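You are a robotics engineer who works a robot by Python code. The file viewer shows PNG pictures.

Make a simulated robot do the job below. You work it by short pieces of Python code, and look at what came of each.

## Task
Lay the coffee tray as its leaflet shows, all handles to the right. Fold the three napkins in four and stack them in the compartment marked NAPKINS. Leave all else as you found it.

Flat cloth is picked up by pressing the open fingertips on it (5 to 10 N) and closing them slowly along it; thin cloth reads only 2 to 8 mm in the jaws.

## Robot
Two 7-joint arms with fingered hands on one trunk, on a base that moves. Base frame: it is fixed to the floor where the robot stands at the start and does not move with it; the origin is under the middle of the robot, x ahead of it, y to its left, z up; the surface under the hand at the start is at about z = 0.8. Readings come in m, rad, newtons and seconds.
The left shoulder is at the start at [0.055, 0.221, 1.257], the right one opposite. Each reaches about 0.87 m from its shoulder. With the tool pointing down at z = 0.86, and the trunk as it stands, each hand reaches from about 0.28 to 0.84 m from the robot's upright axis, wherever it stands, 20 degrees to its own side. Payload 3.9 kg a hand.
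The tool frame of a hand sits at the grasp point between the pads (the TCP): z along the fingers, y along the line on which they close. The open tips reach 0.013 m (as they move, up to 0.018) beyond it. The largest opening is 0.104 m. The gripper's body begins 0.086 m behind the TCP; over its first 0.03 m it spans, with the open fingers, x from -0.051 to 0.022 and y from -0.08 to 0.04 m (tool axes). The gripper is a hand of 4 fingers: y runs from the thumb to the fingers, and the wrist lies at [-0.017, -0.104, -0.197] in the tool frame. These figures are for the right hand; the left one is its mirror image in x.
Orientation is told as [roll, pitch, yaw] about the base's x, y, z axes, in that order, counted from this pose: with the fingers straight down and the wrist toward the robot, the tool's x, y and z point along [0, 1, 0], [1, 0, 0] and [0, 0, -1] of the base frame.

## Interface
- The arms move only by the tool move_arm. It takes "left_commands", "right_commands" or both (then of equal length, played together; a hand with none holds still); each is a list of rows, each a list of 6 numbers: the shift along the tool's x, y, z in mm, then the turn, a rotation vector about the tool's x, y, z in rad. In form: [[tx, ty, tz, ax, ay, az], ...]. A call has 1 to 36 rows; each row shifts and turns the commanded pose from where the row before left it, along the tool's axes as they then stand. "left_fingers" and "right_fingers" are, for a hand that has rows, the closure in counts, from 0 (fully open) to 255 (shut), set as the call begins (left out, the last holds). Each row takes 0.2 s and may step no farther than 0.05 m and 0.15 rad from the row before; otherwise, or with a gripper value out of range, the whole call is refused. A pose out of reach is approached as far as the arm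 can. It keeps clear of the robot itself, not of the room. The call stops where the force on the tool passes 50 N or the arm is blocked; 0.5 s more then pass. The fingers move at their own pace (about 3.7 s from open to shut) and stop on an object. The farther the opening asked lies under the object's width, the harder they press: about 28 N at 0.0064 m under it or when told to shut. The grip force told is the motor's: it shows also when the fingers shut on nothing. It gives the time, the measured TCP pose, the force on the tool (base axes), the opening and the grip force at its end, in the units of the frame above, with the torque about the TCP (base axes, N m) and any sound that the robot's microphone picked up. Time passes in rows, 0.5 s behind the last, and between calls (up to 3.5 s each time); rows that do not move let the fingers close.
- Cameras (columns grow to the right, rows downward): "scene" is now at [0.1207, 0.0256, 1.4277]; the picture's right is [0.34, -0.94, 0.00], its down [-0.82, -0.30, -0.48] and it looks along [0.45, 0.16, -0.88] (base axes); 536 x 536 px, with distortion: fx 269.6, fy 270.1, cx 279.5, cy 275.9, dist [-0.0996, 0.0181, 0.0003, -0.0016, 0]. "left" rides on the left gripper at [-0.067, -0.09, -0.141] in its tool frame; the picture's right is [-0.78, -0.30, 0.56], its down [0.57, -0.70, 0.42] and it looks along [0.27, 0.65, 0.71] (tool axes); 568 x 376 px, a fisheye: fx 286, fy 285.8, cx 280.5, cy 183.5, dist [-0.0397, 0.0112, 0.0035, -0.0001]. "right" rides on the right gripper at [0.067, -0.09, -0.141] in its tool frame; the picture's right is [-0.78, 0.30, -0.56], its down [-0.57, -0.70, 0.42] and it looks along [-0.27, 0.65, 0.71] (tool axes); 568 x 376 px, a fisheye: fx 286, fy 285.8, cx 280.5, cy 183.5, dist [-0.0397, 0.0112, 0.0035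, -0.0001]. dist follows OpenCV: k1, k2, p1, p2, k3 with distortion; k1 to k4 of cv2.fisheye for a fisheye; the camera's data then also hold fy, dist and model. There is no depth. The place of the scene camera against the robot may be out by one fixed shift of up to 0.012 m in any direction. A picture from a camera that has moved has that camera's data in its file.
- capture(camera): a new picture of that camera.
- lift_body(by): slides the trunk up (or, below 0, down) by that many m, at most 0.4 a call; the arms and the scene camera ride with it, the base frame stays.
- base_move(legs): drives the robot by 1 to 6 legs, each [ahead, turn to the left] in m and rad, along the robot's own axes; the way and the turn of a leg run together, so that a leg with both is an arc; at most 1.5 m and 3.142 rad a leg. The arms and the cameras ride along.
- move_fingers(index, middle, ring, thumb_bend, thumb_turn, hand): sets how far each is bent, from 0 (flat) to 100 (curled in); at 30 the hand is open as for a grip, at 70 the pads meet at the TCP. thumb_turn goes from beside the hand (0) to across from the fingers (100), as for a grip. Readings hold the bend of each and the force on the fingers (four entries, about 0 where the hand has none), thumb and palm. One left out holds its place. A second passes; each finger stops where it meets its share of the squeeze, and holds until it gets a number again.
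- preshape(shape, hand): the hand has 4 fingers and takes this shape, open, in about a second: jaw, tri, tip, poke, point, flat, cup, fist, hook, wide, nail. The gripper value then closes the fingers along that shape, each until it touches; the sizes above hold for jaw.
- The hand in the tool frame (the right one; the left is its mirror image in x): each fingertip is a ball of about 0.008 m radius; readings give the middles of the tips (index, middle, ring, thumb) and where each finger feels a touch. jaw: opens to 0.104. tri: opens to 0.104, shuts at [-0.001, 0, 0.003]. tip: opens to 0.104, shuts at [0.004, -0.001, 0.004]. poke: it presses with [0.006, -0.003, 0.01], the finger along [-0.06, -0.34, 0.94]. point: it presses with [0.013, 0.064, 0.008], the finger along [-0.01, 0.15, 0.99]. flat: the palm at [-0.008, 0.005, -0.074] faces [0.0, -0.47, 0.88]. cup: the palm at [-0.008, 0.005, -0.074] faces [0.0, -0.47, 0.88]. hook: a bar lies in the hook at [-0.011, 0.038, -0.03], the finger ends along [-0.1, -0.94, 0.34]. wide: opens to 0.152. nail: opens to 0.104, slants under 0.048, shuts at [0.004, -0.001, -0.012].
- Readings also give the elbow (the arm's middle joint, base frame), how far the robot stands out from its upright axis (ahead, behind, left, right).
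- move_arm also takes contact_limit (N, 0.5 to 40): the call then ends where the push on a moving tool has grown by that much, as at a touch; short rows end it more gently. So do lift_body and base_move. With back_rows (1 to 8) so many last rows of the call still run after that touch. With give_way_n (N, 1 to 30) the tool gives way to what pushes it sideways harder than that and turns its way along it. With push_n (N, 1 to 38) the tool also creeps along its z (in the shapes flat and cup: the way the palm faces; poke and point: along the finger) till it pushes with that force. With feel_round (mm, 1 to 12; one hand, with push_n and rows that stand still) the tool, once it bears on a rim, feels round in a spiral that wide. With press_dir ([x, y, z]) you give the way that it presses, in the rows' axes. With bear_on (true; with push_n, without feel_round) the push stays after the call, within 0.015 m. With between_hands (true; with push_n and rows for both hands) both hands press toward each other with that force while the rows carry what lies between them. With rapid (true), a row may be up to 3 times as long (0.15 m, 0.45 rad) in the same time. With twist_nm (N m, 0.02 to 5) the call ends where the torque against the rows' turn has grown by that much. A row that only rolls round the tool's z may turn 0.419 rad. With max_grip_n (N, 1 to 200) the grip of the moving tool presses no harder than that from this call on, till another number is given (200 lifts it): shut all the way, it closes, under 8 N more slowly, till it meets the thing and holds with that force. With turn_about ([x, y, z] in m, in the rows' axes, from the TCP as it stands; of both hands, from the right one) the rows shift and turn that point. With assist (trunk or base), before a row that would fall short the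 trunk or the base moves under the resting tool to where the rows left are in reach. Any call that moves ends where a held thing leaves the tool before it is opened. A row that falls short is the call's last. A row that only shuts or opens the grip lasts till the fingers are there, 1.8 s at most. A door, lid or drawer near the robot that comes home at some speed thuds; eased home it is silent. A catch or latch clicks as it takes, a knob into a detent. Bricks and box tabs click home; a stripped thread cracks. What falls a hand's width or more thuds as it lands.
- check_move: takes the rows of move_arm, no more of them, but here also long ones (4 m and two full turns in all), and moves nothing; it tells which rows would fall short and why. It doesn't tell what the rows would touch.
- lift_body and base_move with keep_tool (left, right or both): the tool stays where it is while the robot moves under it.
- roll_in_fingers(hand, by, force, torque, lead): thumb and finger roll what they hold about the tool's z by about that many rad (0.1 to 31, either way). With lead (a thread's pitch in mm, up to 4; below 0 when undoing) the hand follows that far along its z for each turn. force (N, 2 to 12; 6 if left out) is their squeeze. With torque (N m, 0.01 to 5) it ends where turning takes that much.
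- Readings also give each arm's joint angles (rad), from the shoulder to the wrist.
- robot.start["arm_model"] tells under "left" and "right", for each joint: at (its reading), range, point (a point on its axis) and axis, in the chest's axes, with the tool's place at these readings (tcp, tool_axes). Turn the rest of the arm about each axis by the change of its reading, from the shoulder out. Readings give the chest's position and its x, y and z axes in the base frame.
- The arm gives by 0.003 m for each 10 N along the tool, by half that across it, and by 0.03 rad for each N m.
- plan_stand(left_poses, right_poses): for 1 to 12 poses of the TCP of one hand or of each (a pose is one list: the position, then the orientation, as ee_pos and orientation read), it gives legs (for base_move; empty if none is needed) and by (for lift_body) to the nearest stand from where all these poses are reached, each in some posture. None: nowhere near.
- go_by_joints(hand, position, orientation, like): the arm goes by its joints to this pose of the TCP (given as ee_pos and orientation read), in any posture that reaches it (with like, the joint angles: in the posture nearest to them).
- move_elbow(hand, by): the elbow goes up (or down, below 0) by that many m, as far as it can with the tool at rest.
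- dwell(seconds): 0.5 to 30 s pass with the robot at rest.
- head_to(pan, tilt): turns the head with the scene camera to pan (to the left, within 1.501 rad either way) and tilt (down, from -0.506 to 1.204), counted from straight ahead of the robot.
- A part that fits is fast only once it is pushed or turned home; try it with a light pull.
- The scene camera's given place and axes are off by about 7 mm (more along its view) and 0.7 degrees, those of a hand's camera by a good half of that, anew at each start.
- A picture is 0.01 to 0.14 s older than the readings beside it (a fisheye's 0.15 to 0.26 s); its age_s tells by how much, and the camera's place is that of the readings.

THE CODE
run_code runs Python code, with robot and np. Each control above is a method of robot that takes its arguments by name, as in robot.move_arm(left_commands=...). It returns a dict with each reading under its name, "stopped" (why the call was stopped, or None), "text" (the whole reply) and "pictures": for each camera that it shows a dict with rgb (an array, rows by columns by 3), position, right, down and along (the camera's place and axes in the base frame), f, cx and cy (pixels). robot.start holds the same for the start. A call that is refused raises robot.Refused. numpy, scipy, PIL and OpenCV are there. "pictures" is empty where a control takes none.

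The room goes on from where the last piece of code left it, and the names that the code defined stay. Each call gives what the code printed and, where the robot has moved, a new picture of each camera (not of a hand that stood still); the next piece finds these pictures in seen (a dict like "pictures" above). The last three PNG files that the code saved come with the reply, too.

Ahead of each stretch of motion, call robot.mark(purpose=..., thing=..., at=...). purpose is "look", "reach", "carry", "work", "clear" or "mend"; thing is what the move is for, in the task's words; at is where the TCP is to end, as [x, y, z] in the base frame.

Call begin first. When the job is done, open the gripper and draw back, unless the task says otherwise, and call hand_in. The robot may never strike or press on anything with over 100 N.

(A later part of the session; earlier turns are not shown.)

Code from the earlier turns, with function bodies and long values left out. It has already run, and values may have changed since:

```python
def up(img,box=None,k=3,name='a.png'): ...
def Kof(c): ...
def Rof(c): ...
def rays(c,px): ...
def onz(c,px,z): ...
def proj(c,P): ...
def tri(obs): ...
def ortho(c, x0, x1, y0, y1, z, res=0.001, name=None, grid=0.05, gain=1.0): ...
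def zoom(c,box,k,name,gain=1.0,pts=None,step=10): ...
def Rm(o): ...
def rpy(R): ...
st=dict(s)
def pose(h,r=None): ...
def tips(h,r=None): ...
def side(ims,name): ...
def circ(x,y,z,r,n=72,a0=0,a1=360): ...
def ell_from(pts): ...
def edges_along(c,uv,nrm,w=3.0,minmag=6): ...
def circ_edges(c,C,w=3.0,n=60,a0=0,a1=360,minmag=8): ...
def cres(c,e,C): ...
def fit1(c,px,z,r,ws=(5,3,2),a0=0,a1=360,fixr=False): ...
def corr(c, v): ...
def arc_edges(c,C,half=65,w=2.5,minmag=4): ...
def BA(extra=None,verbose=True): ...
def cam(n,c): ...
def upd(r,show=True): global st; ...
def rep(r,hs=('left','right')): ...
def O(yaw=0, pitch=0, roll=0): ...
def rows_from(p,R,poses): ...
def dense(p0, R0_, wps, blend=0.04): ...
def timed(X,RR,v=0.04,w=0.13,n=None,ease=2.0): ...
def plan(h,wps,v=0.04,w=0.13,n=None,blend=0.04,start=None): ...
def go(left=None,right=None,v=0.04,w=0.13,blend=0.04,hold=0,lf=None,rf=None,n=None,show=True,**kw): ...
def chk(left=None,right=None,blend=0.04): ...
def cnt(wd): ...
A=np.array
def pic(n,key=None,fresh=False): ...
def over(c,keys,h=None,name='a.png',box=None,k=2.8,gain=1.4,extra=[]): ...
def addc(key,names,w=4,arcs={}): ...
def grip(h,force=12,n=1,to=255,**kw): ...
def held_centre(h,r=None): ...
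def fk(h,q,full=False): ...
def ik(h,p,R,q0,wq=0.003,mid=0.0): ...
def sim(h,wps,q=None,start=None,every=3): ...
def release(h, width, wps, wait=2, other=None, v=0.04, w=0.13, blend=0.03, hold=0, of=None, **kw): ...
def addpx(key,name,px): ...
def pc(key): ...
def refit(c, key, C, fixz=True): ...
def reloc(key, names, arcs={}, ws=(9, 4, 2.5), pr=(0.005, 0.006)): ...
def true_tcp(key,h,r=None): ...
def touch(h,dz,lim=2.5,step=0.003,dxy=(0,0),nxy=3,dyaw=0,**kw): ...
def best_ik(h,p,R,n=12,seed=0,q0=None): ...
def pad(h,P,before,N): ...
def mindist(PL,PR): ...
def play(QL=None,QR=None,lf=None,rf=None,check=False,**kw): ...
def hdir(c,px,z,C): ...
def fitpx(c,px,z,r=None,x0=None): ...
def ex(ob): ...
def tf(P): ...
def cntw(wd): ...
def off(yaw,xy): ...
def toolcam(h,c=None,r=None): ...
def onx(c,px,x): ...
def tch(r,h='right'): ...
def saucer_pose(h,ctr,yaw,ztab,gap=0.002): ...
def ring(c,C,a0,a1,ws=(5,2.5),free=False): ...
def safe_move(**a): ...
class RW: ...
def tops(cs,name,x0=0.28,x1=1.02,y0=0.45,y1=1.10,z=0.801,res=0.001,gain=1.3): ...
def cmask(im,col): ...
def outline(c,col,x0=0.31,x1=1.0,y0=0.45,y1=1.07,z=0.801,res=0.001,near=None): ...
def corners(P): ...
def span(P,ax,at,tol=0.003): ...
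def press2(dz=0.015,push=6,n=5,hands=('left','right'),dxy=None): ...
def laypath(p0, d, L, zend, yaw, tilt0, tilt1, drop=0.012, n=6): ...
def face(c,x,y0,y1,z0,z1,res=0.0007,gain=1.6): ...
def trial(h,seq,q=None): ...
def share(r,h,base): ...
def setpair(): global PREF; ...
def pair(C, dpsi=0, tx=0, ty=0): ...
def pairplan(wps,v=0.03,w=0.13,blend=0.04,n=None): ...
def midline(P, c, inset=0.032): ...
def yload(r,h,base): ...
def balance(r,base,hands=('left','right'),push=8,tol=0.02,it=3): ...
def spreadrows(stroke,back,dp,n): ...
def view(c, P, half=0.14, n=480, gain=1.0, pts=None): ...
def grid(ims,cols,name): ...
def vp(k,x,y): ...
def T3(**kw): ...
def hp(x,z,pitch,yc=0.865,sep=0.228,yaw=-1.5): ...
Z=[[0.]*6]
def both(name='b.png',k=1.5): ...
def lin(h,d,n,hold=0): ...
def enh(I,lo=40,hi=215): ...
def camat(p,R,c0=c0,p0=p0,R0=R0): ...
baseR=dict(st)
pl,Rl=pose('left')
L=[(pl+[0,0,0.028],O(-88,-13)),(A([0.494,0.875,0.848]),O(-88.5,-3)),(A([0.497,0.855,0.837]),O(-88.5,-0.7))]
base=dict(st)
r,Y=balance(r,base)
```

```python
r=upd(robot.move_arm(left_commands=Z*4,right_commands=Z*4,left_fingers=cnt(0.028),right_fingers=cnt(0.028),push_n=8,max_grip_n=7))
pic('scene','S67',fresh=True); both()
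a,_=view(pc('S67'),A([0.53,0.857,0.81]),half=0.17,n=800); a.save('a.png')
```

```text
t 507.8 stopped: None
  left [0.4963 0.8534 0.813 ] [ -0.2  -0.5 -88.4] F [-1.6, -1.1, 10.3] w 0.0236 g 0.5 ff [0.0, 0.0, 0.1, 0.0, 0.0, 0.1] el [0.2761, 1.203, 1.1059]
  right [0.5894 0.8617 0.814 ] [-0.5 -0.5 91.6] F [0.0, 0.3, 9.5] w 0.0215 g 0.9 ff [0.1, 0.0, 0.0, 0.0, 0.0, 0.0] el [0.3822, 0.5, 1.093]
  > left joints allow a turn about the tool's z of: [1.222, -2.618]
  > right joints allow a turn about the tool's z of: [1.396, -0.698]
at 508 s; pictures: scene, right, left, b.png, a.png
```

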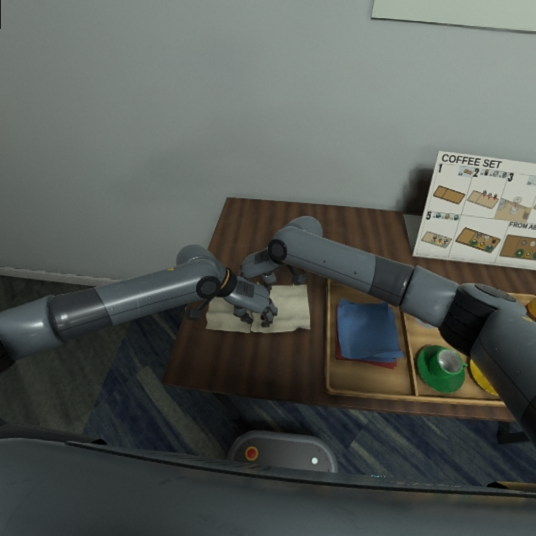

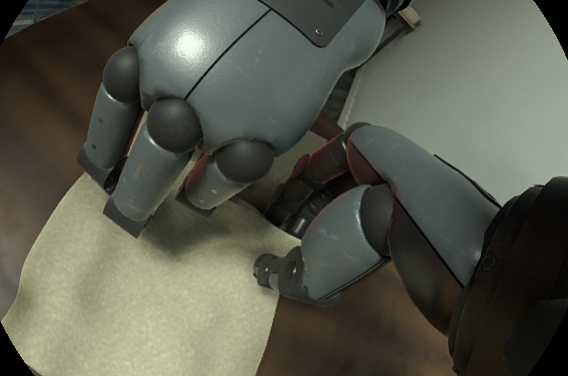

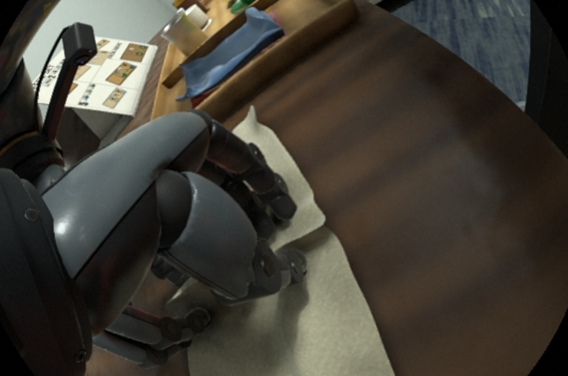

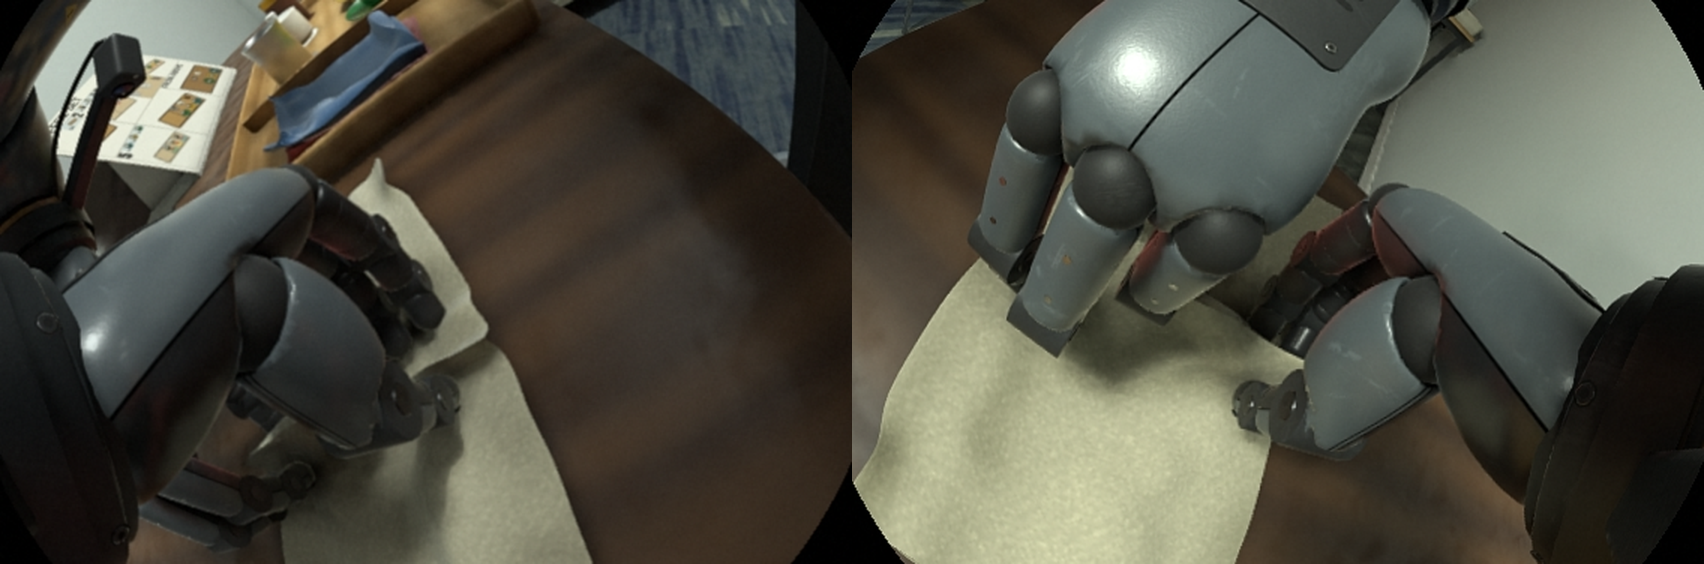

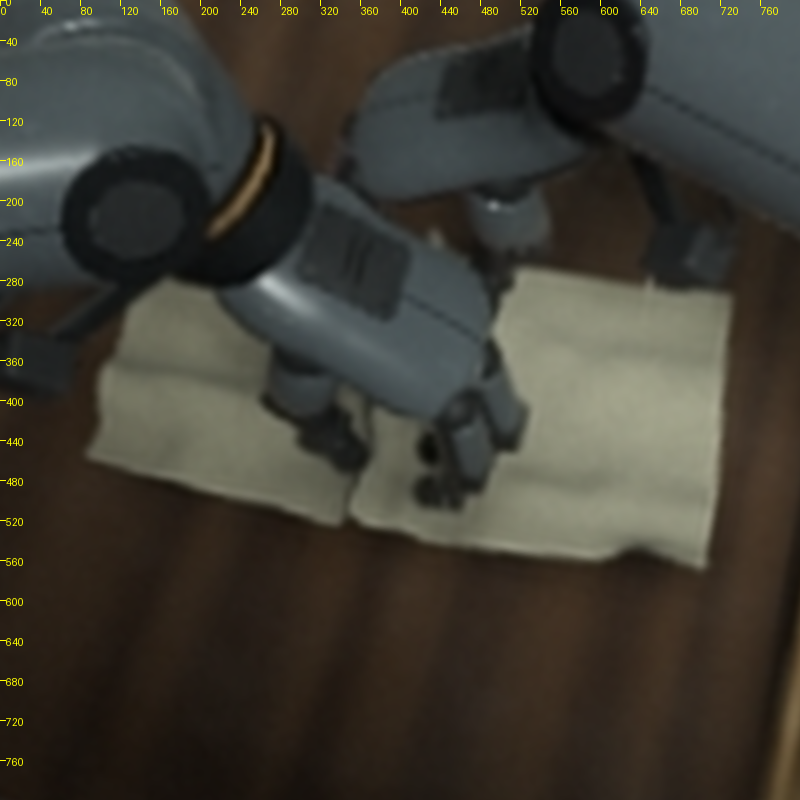

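```python
pic('left','L93',fresh=True); pic('right','R93',fresh=True)
a,_=view(pc('L93'),A([0.485,0.857,0.81]),half=0.05,n=700,gain=1.3)
b,_=view(pc('R93'),A([0.585,0.857,0.81]),half=0.05,n=700,gain=1.3)
side([a,b],'a.png')
a,_=view(pc('S67'),A([0.485,0.857,0.81]),half=0.06,n=700,gain=1.3)
b,_=view(pc('L93'),A([0.585,0.867,0.81]),half=0.05,n=700,gain=1.6)
side([a,b],'b.png')
tops([pc('L93'),pc('S67')],'c.png',0.42,0.66,0.66,1.06,0.803,0.0005,1.1)
```

```text
at 508 s; pictures: a.png, b.png, c.png
```

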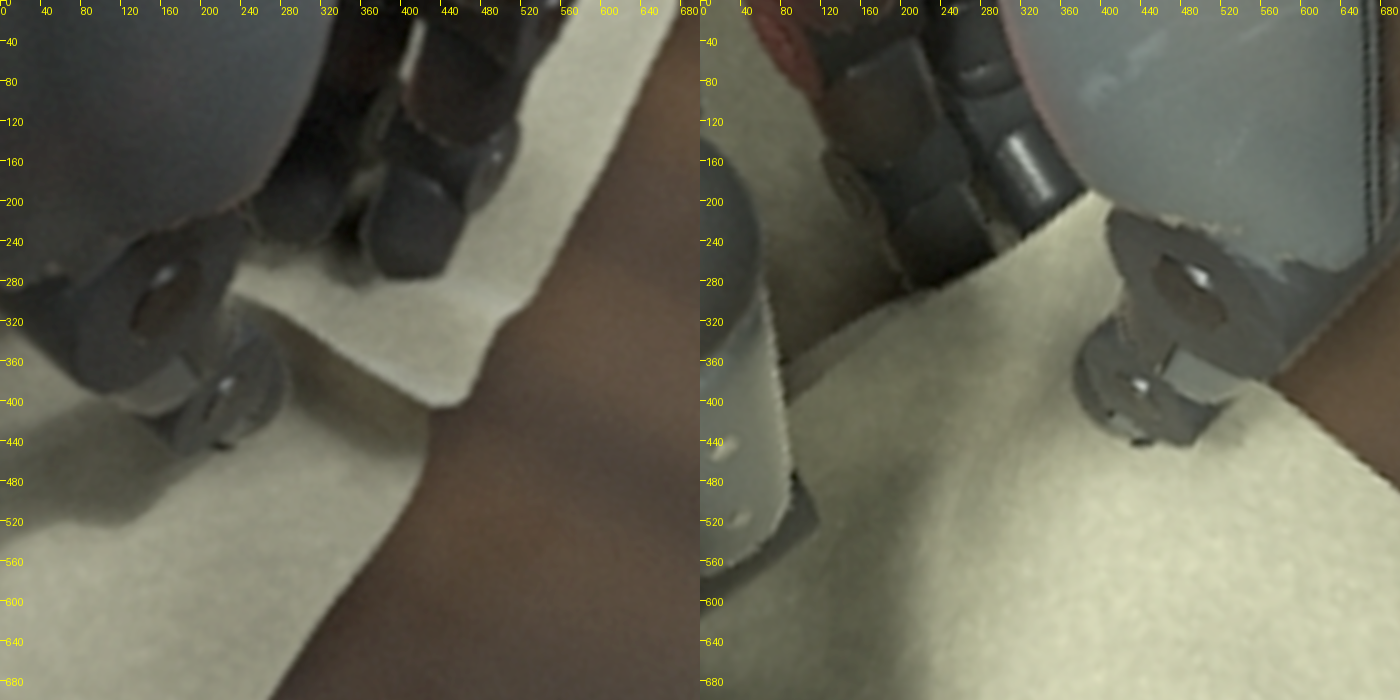

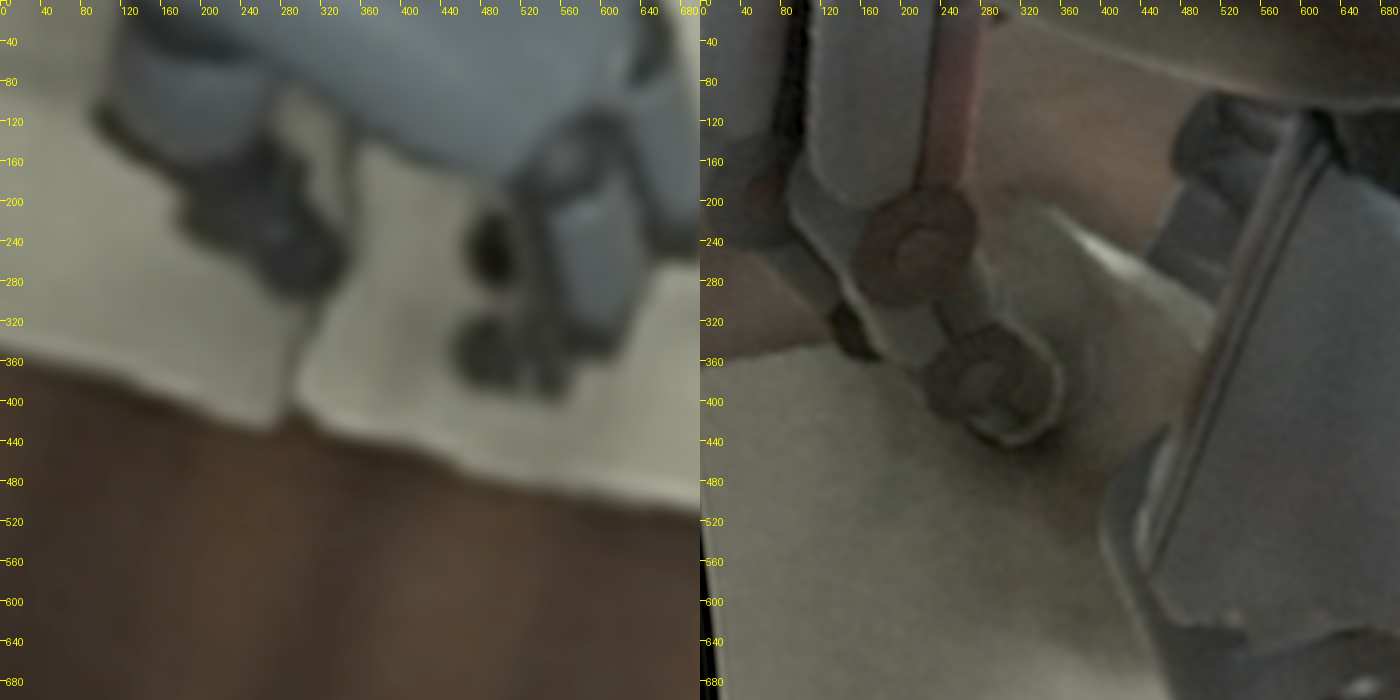

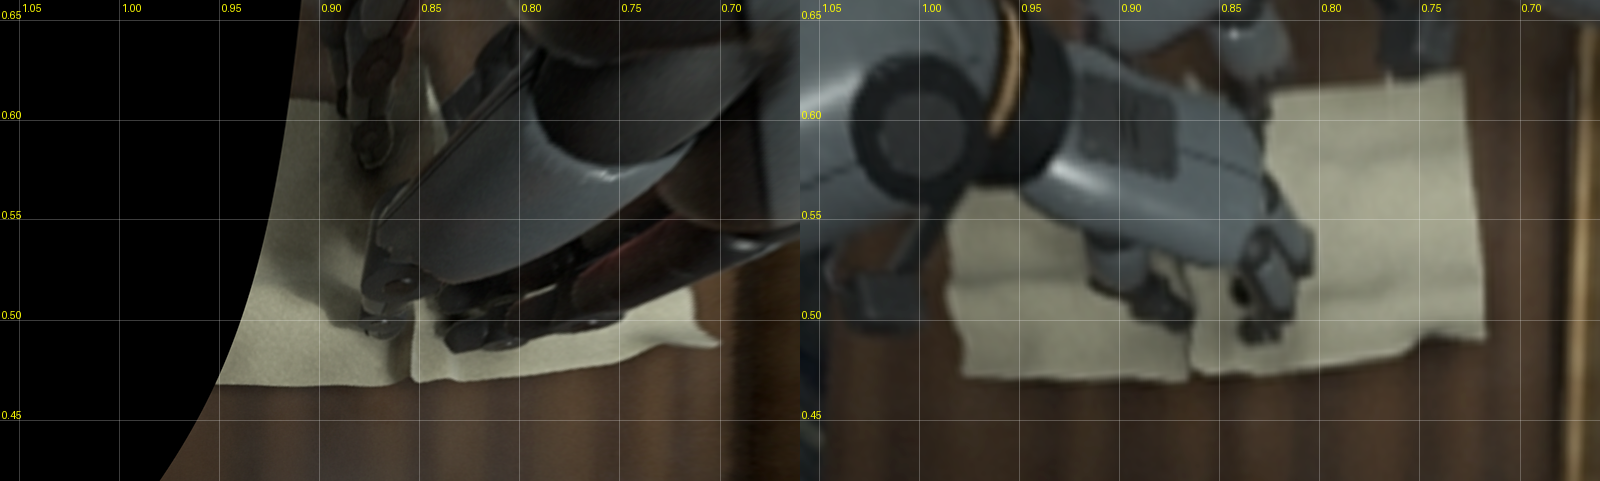

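```python
r=upd(robot.move_arm(left_commands=Z*5,right_commands=Z*5,left_fingers=255,right_fingers=255,push_n=7,max_grip_n=15))
pic('left','L94',fresh=True); pic('right','R94',fresh=True); pic('scene','S68',fresh=True)
a,_=view(pc('L94'),A([0.485,0.857,0.815]),half=0.05,n=560,gain=1.3)
b,_=view(pc('R94'),A([0.585,0.857,0.815]),half=0.05,n=560,gain=1.3)
c_,_=view(pc('S68'),A([0.50,0.857,0.81]),half=0.15,n=560,gain=1.3)
side([a,b,c_],'a.png')
```

```text
t 509.6 stopped: None
  left [0.4967 0.854  0.8132] [ -0.1  -0.2 -88.3] F [-0.4, 0.6, 9.2] w 0.0084 g 15.1 ff [0.1, 0.0, 0.1, 0.1, 0.1, 0.0] el [0.2761, 1.203, 1.1059]
  right [0.5891 0.8629 0.8134] [-0.3 -0.7 91.6] F [-0.5, 0.7, 6.9] w 0.0079 g 15.5 ff [0.1, 0.0, 0.1, 0.1, 0.0, 0.0] el [0.381, 0.4999, 1.0929]
  > left joints allow a turn about the tool's z of: [1.222, -2.793]
  > right joints allow a turn about the tool's z of: [1.396, -0.698]
at 510 s; pictures: scene, right, left, a.png
```

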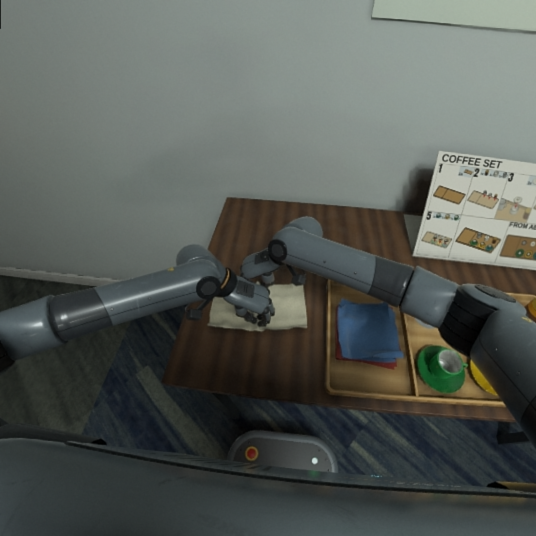

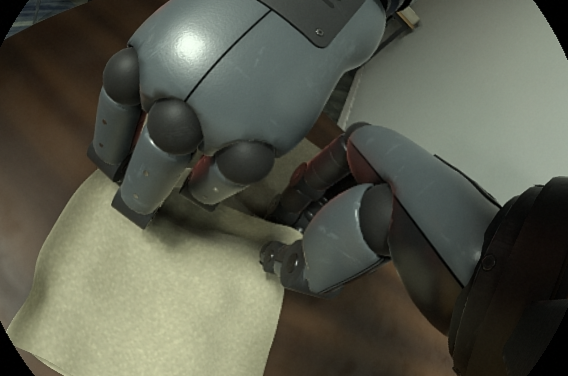

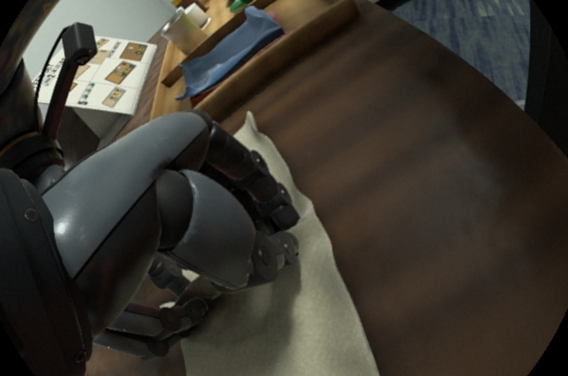

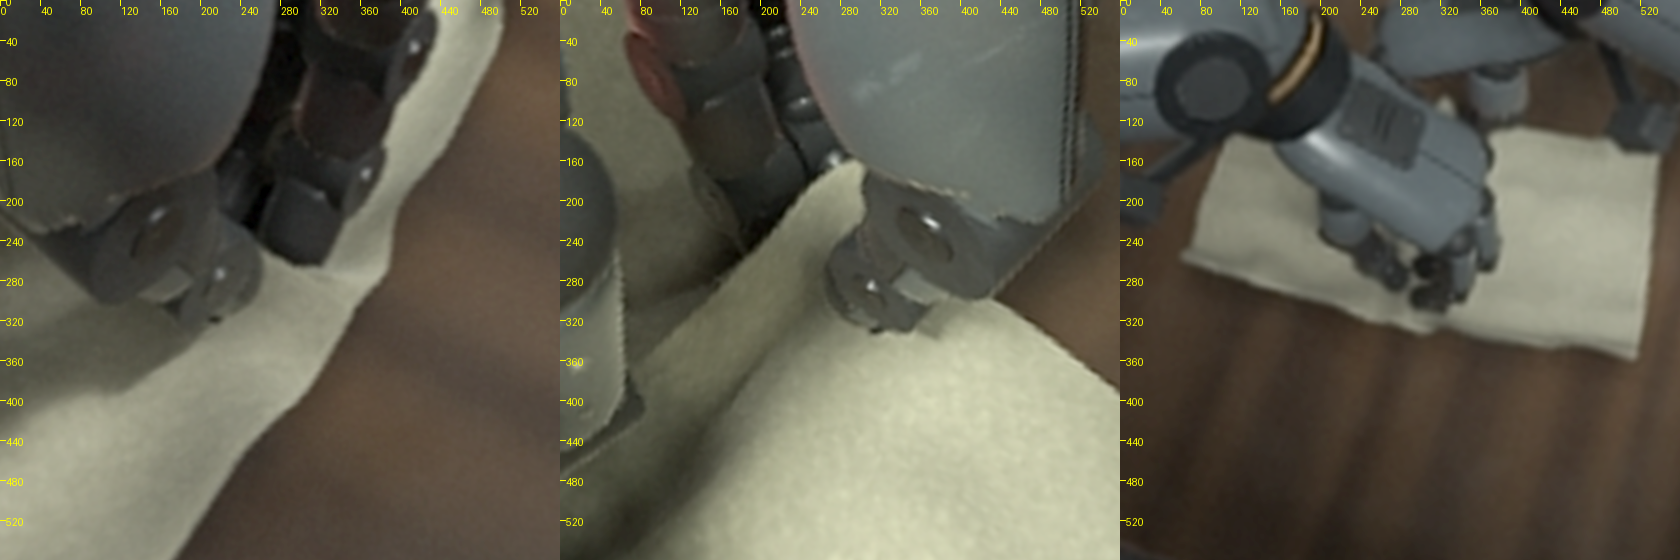

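```python
acc=np.mean([pic('left',fresh=True)['rgb'].astype(float) for i in range(5)],0)
c=dict(pc('L94')); c['rgb']=acc.astype(np.uint8)
a,_=view(c,A([0.485,0.86,0.812]),half=0.04,n=800,gain=1.4)
acc=np.mean([pic('scene',fresh=True)['rgb'].astype(float) for i in range(5)],0)
s=dict(pc('S68')); s['rgb']=acc.astype(np.uint8)
b,_=view(s,A([0.485,0.857,0.81]),half=0.07,n=800,gain=1.4)
side([enh(a,30,210),enh(b,30,200)],'a.png')
tops([c,s,pc('R94')],'c.png',0.42,0.66,0.70,1.02,0.803,0.00055,1.1)
tch(st,'left'); tch(st,'right')
```

```text
tips [[-0.0076, 0.0114, 0.0028], [0.0105, 0.0082, 0.0022], [0.0302, -0.003, -0.0644], [0.0007, -0.0049, 0.0002]] [68.0, 70.0, 100.0, 68.0, 100.0] []
   tips [[0.0074, 0.0078, 0.0032], [-0.0102, 0.0082, 0.0031], [-0.0302, -0.0045, -0.0641], [0.0001, -0.0078, 0.0006]] [70.0, 70.0, 100.0, 67.0, 100.0] []
at 510 s; pictures: a.png, c.png
```

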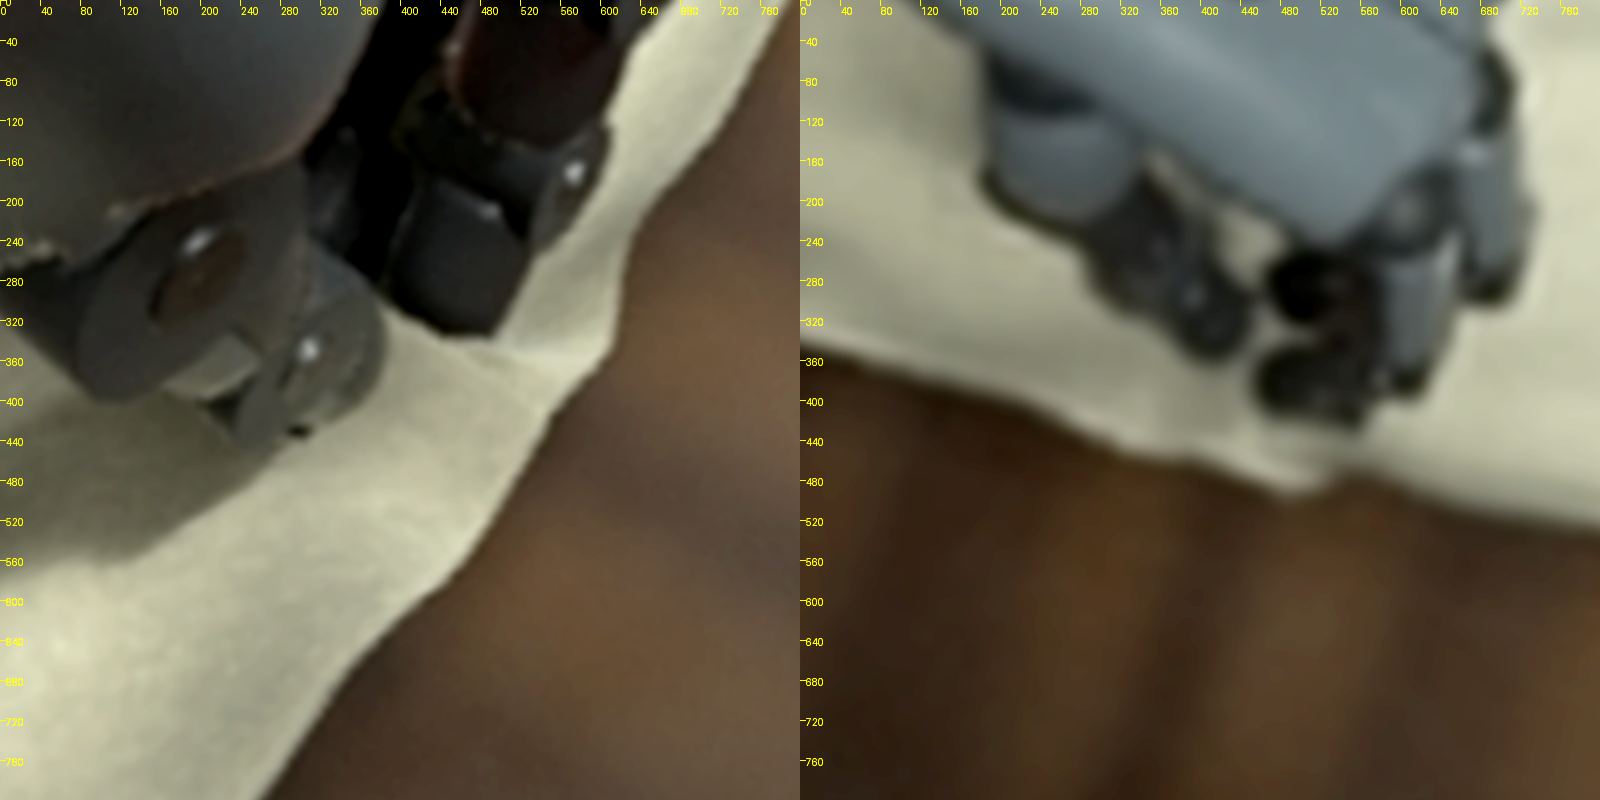

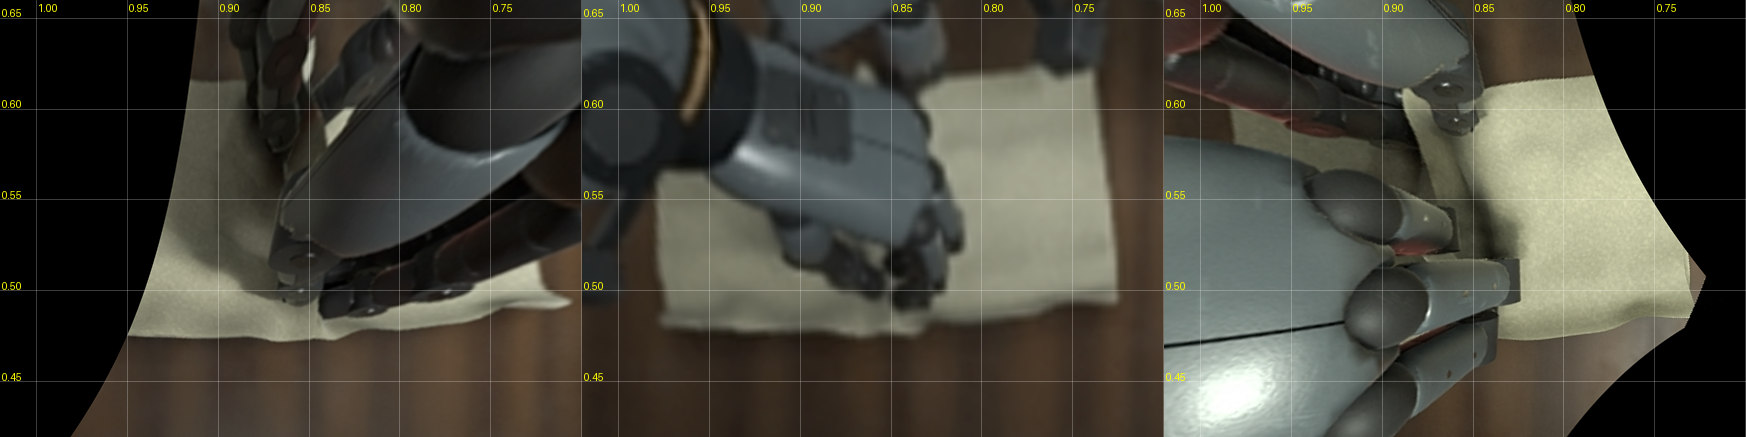

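```python
C=setpair(); print(C)
robot.mark(purpose='carry',thing='beige napkin',at=[0.483,0.63,0.865])
QL,QR=pairplan([(C+[0,0,0.04],0,0)],v=0.008)
r=play(QL,QR); both()
```

```text
[0.5429 0.8584 0.8133]
t 511.5 stopped: None
  left [0.4972 0.8557 0.8488] [ -0.4   0.  -88.4] F [-0.1, 0.1, -0.4] w 0.0065 g 15.0 ff [0.1, 0.1, 0.0, 0.1, 0.0, 0.0] el [0.2769, 1.213, 1.122]
  right [0.5903 0.8607 0.8491] [-0.3 -0.4 91.5] F [0.4, -0.4, 0.0] w 0.0076 g 14.6 ff [0.0, 0.1, 0.0, 0.0, 0.0, 0.0] el [0.3871, 0.4879, 1.104]
  > left joints allow a turn about the tool's z of: [1.222, -2.793]
  > right joints allow a turn about the tool's z of: [1.396, -0.873]
at 512 s; pictures: scene, right, left, b.png
```

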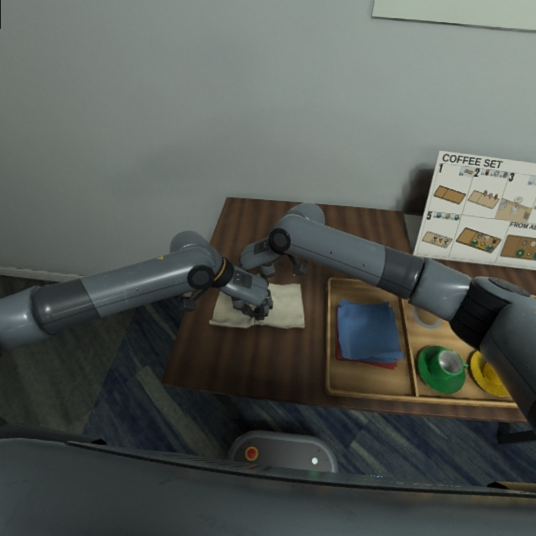

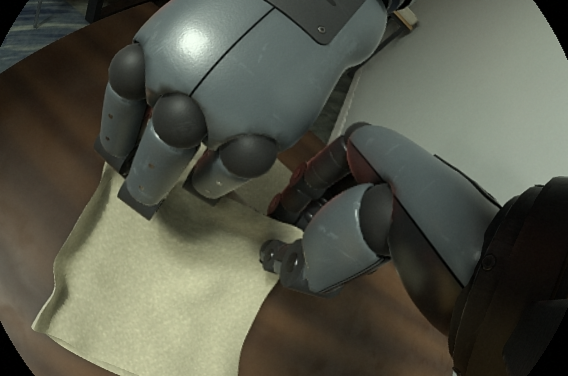

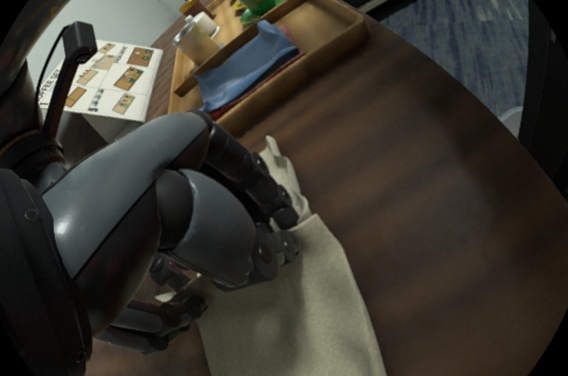

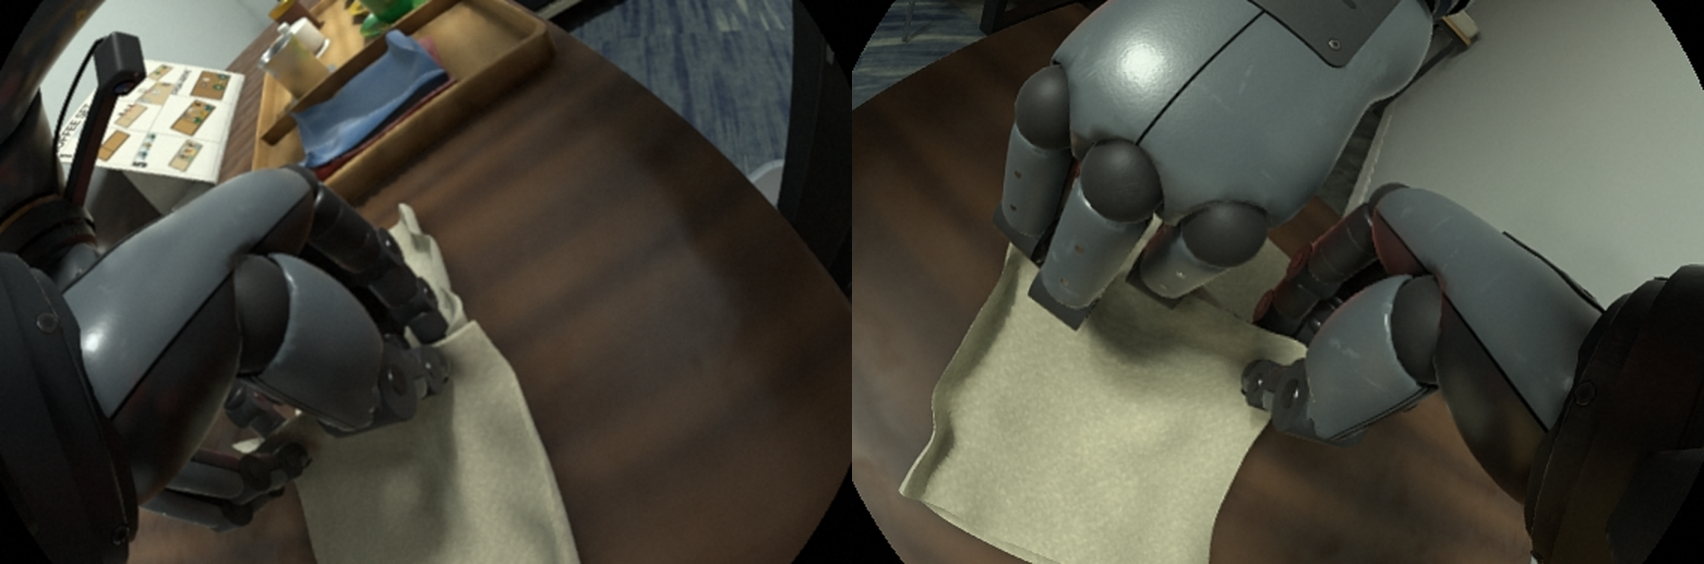

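```python
C=setpair()
wps=[(A([C[0],C[1],0.935]),0,0),(A([C[0]-0.005,C[1]-0.02,1.0]),0,0),(A([0.50,0.66,1.0]),-1,-10),(A([0.487,0.52,0.997]),-2,-30)]
QL,QR=pairplan(wps,v=0.028,blend=0.05); print(len(QL),mindist(QL,QR))
r=play(QL,QR,check=True)
```

```text
19 [0.09 0.09 0.09 0.09 0.09 0.09 0.09 0.09 0.09 0.09 0.09 0.09 0.09 0.09 0.09 0.09 0.09 0.09 0.09]
every row is in reach
left fingertips at the last pose, as now bent (base frame): [[0.43, 0.51, 1.001], [0.449, 0.513, 1.0], [0.468, 0.555, 1.052], [0.437, 0.523, 0.996]]
right fingertips at the last pose, as now bent (base frame): [[0.526, 0.528, 0.991], [0.545, 0.525, 0.993], [0.563, 0.548, 1.056], [0.533, 0.515, 1.0]]
at 512 s; pictures: scene
```

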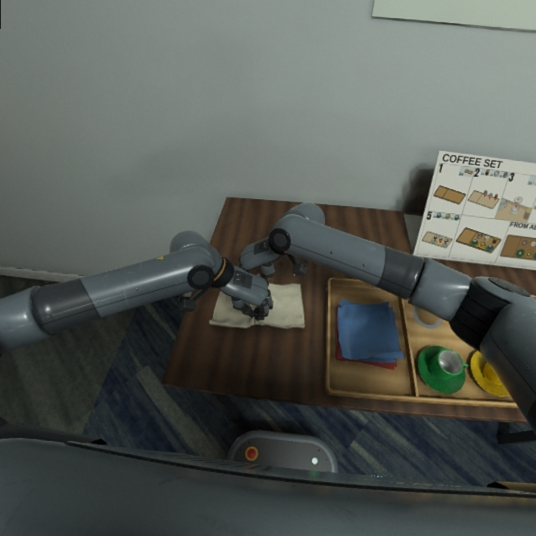

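```python
r=play(QL[:7],QR[:7])
pic('left','L95',fresh=True); pic('right','R95',fresh=True); pic('scene','S69',fresh=True)
Cn=(pose('left')[0]+pose('right')[0])/2; print(Cn)
a,_=view(pc('L95'),Cn+[-0.01,0.01,-0.06],half=0.11,n=560,gain=1.3)
b,_=view(pc('R95'),Cn+[0,-0.01,-0.06],half=0.11,n=560,gain=1.3)
c_,_=view(pc('S69'),Cn+[-0.03,0,-0.06],half=0.12,n=560,gain=1.3)
side([a,b,c_],'a.png')
```

```text
t 513.5 stopped: None
  left [0.487  0.8169 0.9985] [ -0.2  -1.3 -88.7] F [0.1, 0.3, -0.2] w 0.0065 g 14.4 ff [0.0, 0.1, 0.0, 0.0, 0.0, 0.1] el [0.3061, 1.218, 1.1669]
  right [0.5816 0.8221 0.9987] [-0.1  0.7 91.6] F [0.4, -0.6, 0.0] w 0.0076 g 14.4 ff [0.0, 0.0, 0.1, 0.0, 0.0, 0.0] el [0.398, 0.433, 1.1599]
  > left joints allow a turn about the tool's z of: [1.396, -1.745]
  > right joints allow a turn about the tool's z of: [1.396, -2.269]
[0.5343 0.8195 0.9986]
at 514 s; pictures: scene, right, left, a.png
```

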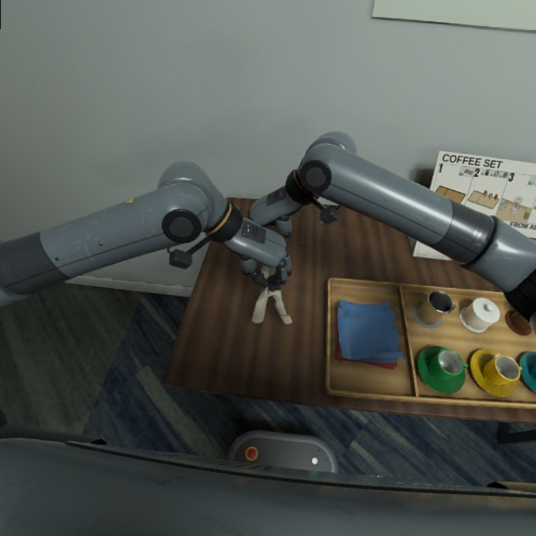

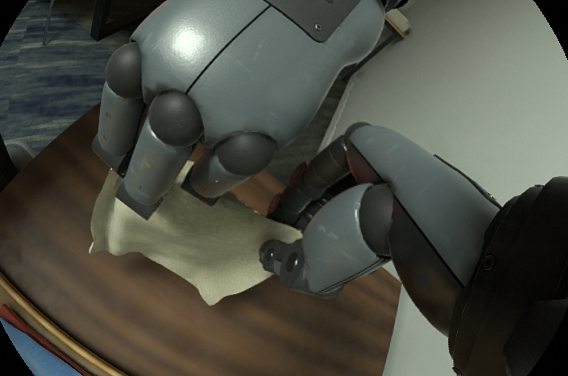

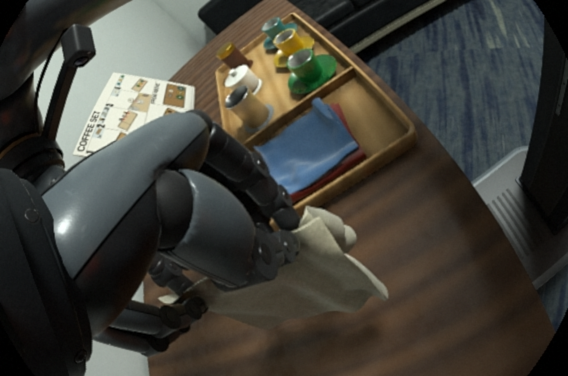

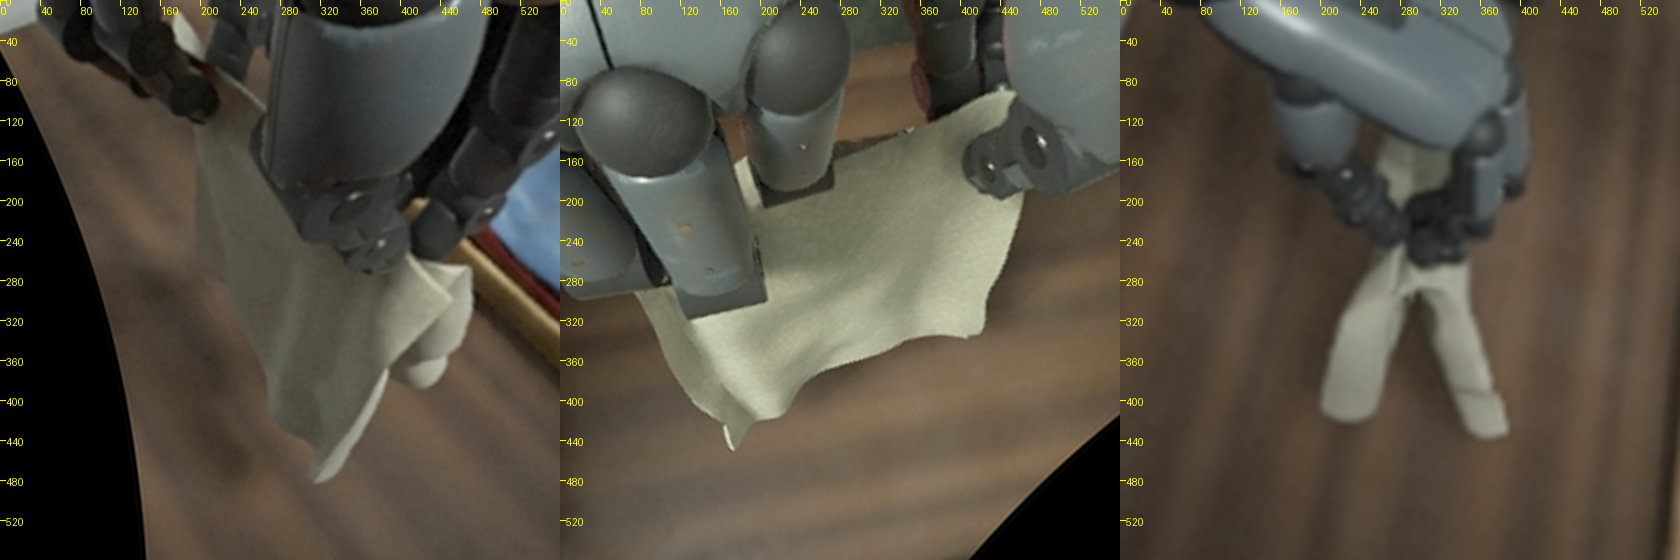

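```python
r=play(QL[7:],QR[7:])
pic('left','L96',fresh=True); pic('right','R96',fresh=True); pic('scene','S70',fresh=True)
Cn=(pose('left')[0]+pose('right')[0])/2; print(Cn)
a,_=view(pc('L96'),Cn+[-0.01,0.0,-0.08],half=0.13,n=560,gain=1.3)
b,_=view(pc('R96'),Cn+[0,-0.01,-0.08],half=0.13,n=560,gain=1.3)
c_,_=view(pc('S70'),Cn+[-0.02,0,-0.08],half=0.14,n=560,gain=1.3)
side([a,b,c_],'a.png')
```

```text
t 518.1 stopped: None
  left [0.4401 0.5187 0.9968] [  0.5 -30.  -90.7] F [-0.3, 0.1, -0.6] w 0.0065 g 15.3 ff [0.1, 0.1, 0.0, 0.1, 0.0, 0.1] el [0.3549, 1.0369, 1.0499]
  right [0.5327 0.5199 0.997 ] [-1.5 29.6 88.9] F [1.4, -0.5, 0.5] w 0.0019 g 14.9 ff [0.0, 0.0, 0.1, 0.0, 0.0, 0.1] el [0.284, 0.2879, 1.2311]
  > left joints allow a turn about the tool's z of: [1.222, -1.047]
  > right joints allow a turn about the tool's z of: [1.396, -2.269]
[0.4864 0.5193 0.9969]
at 518 s; pictures: scene, right, left, a.png
```

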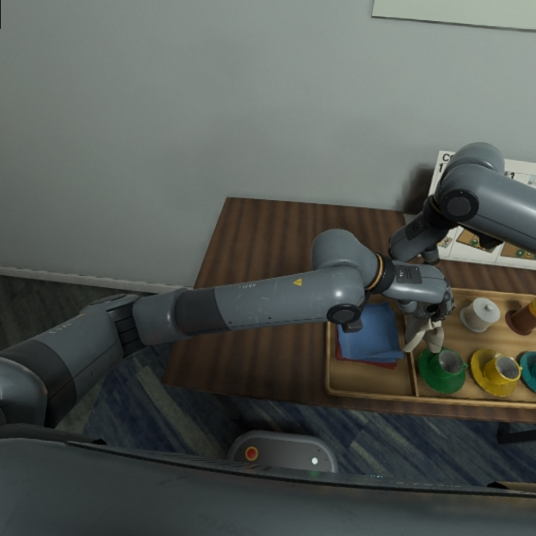

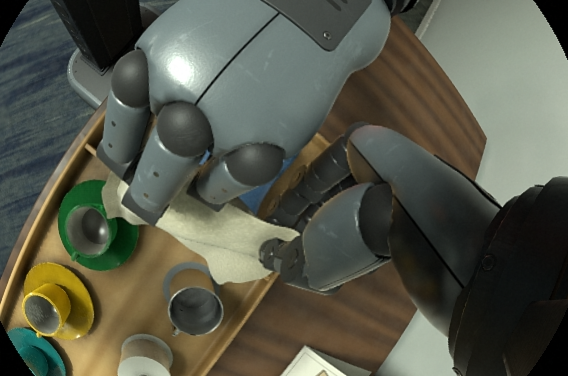

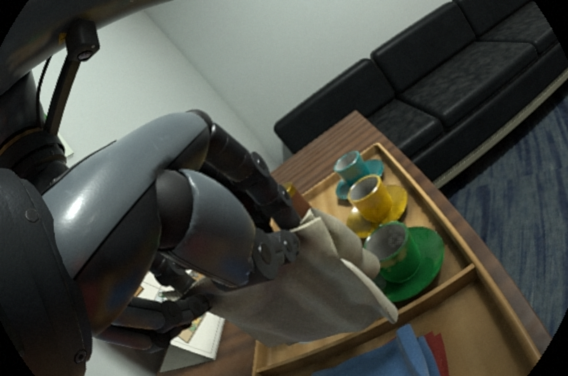

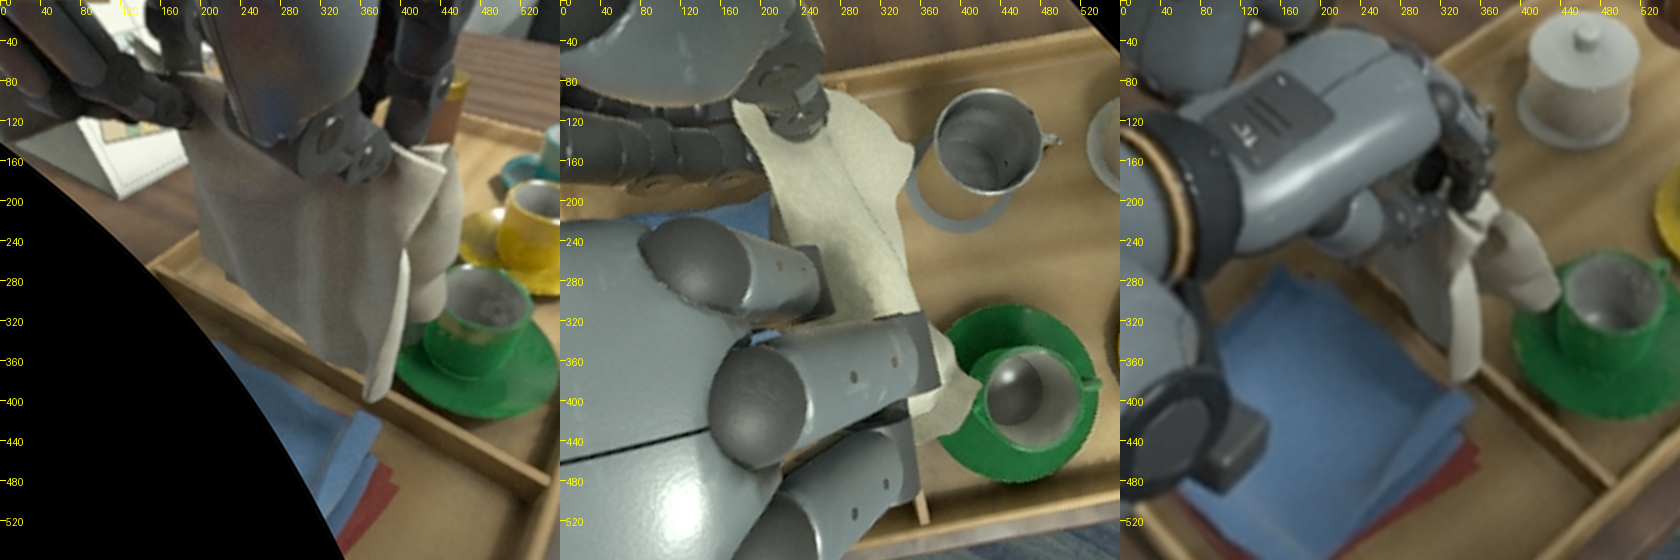

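```python
zoom(pc('R96'),(90,150,330,310),5,'a.png',gain=1.1)
zoom(pc('L96'),(150,190,420,360),5,'b.png',gain=1.5)
zoom(pc('S70'),(380,280,470,370),10,'c.png',gain=1.4)
tch(st,'right')
```

```text
tips [[0.0075, 0.0082, 0.0039], [-0.011, 0.0041, 0.0025], [-0.0302, -0.0045, -0.0641], [0.0012, -0.0061, 0.0008]] [70.0, 71.0, 100.0, 69.0, 100.0] []
at 518 s; pictures: a.png, b.png, c.png
```

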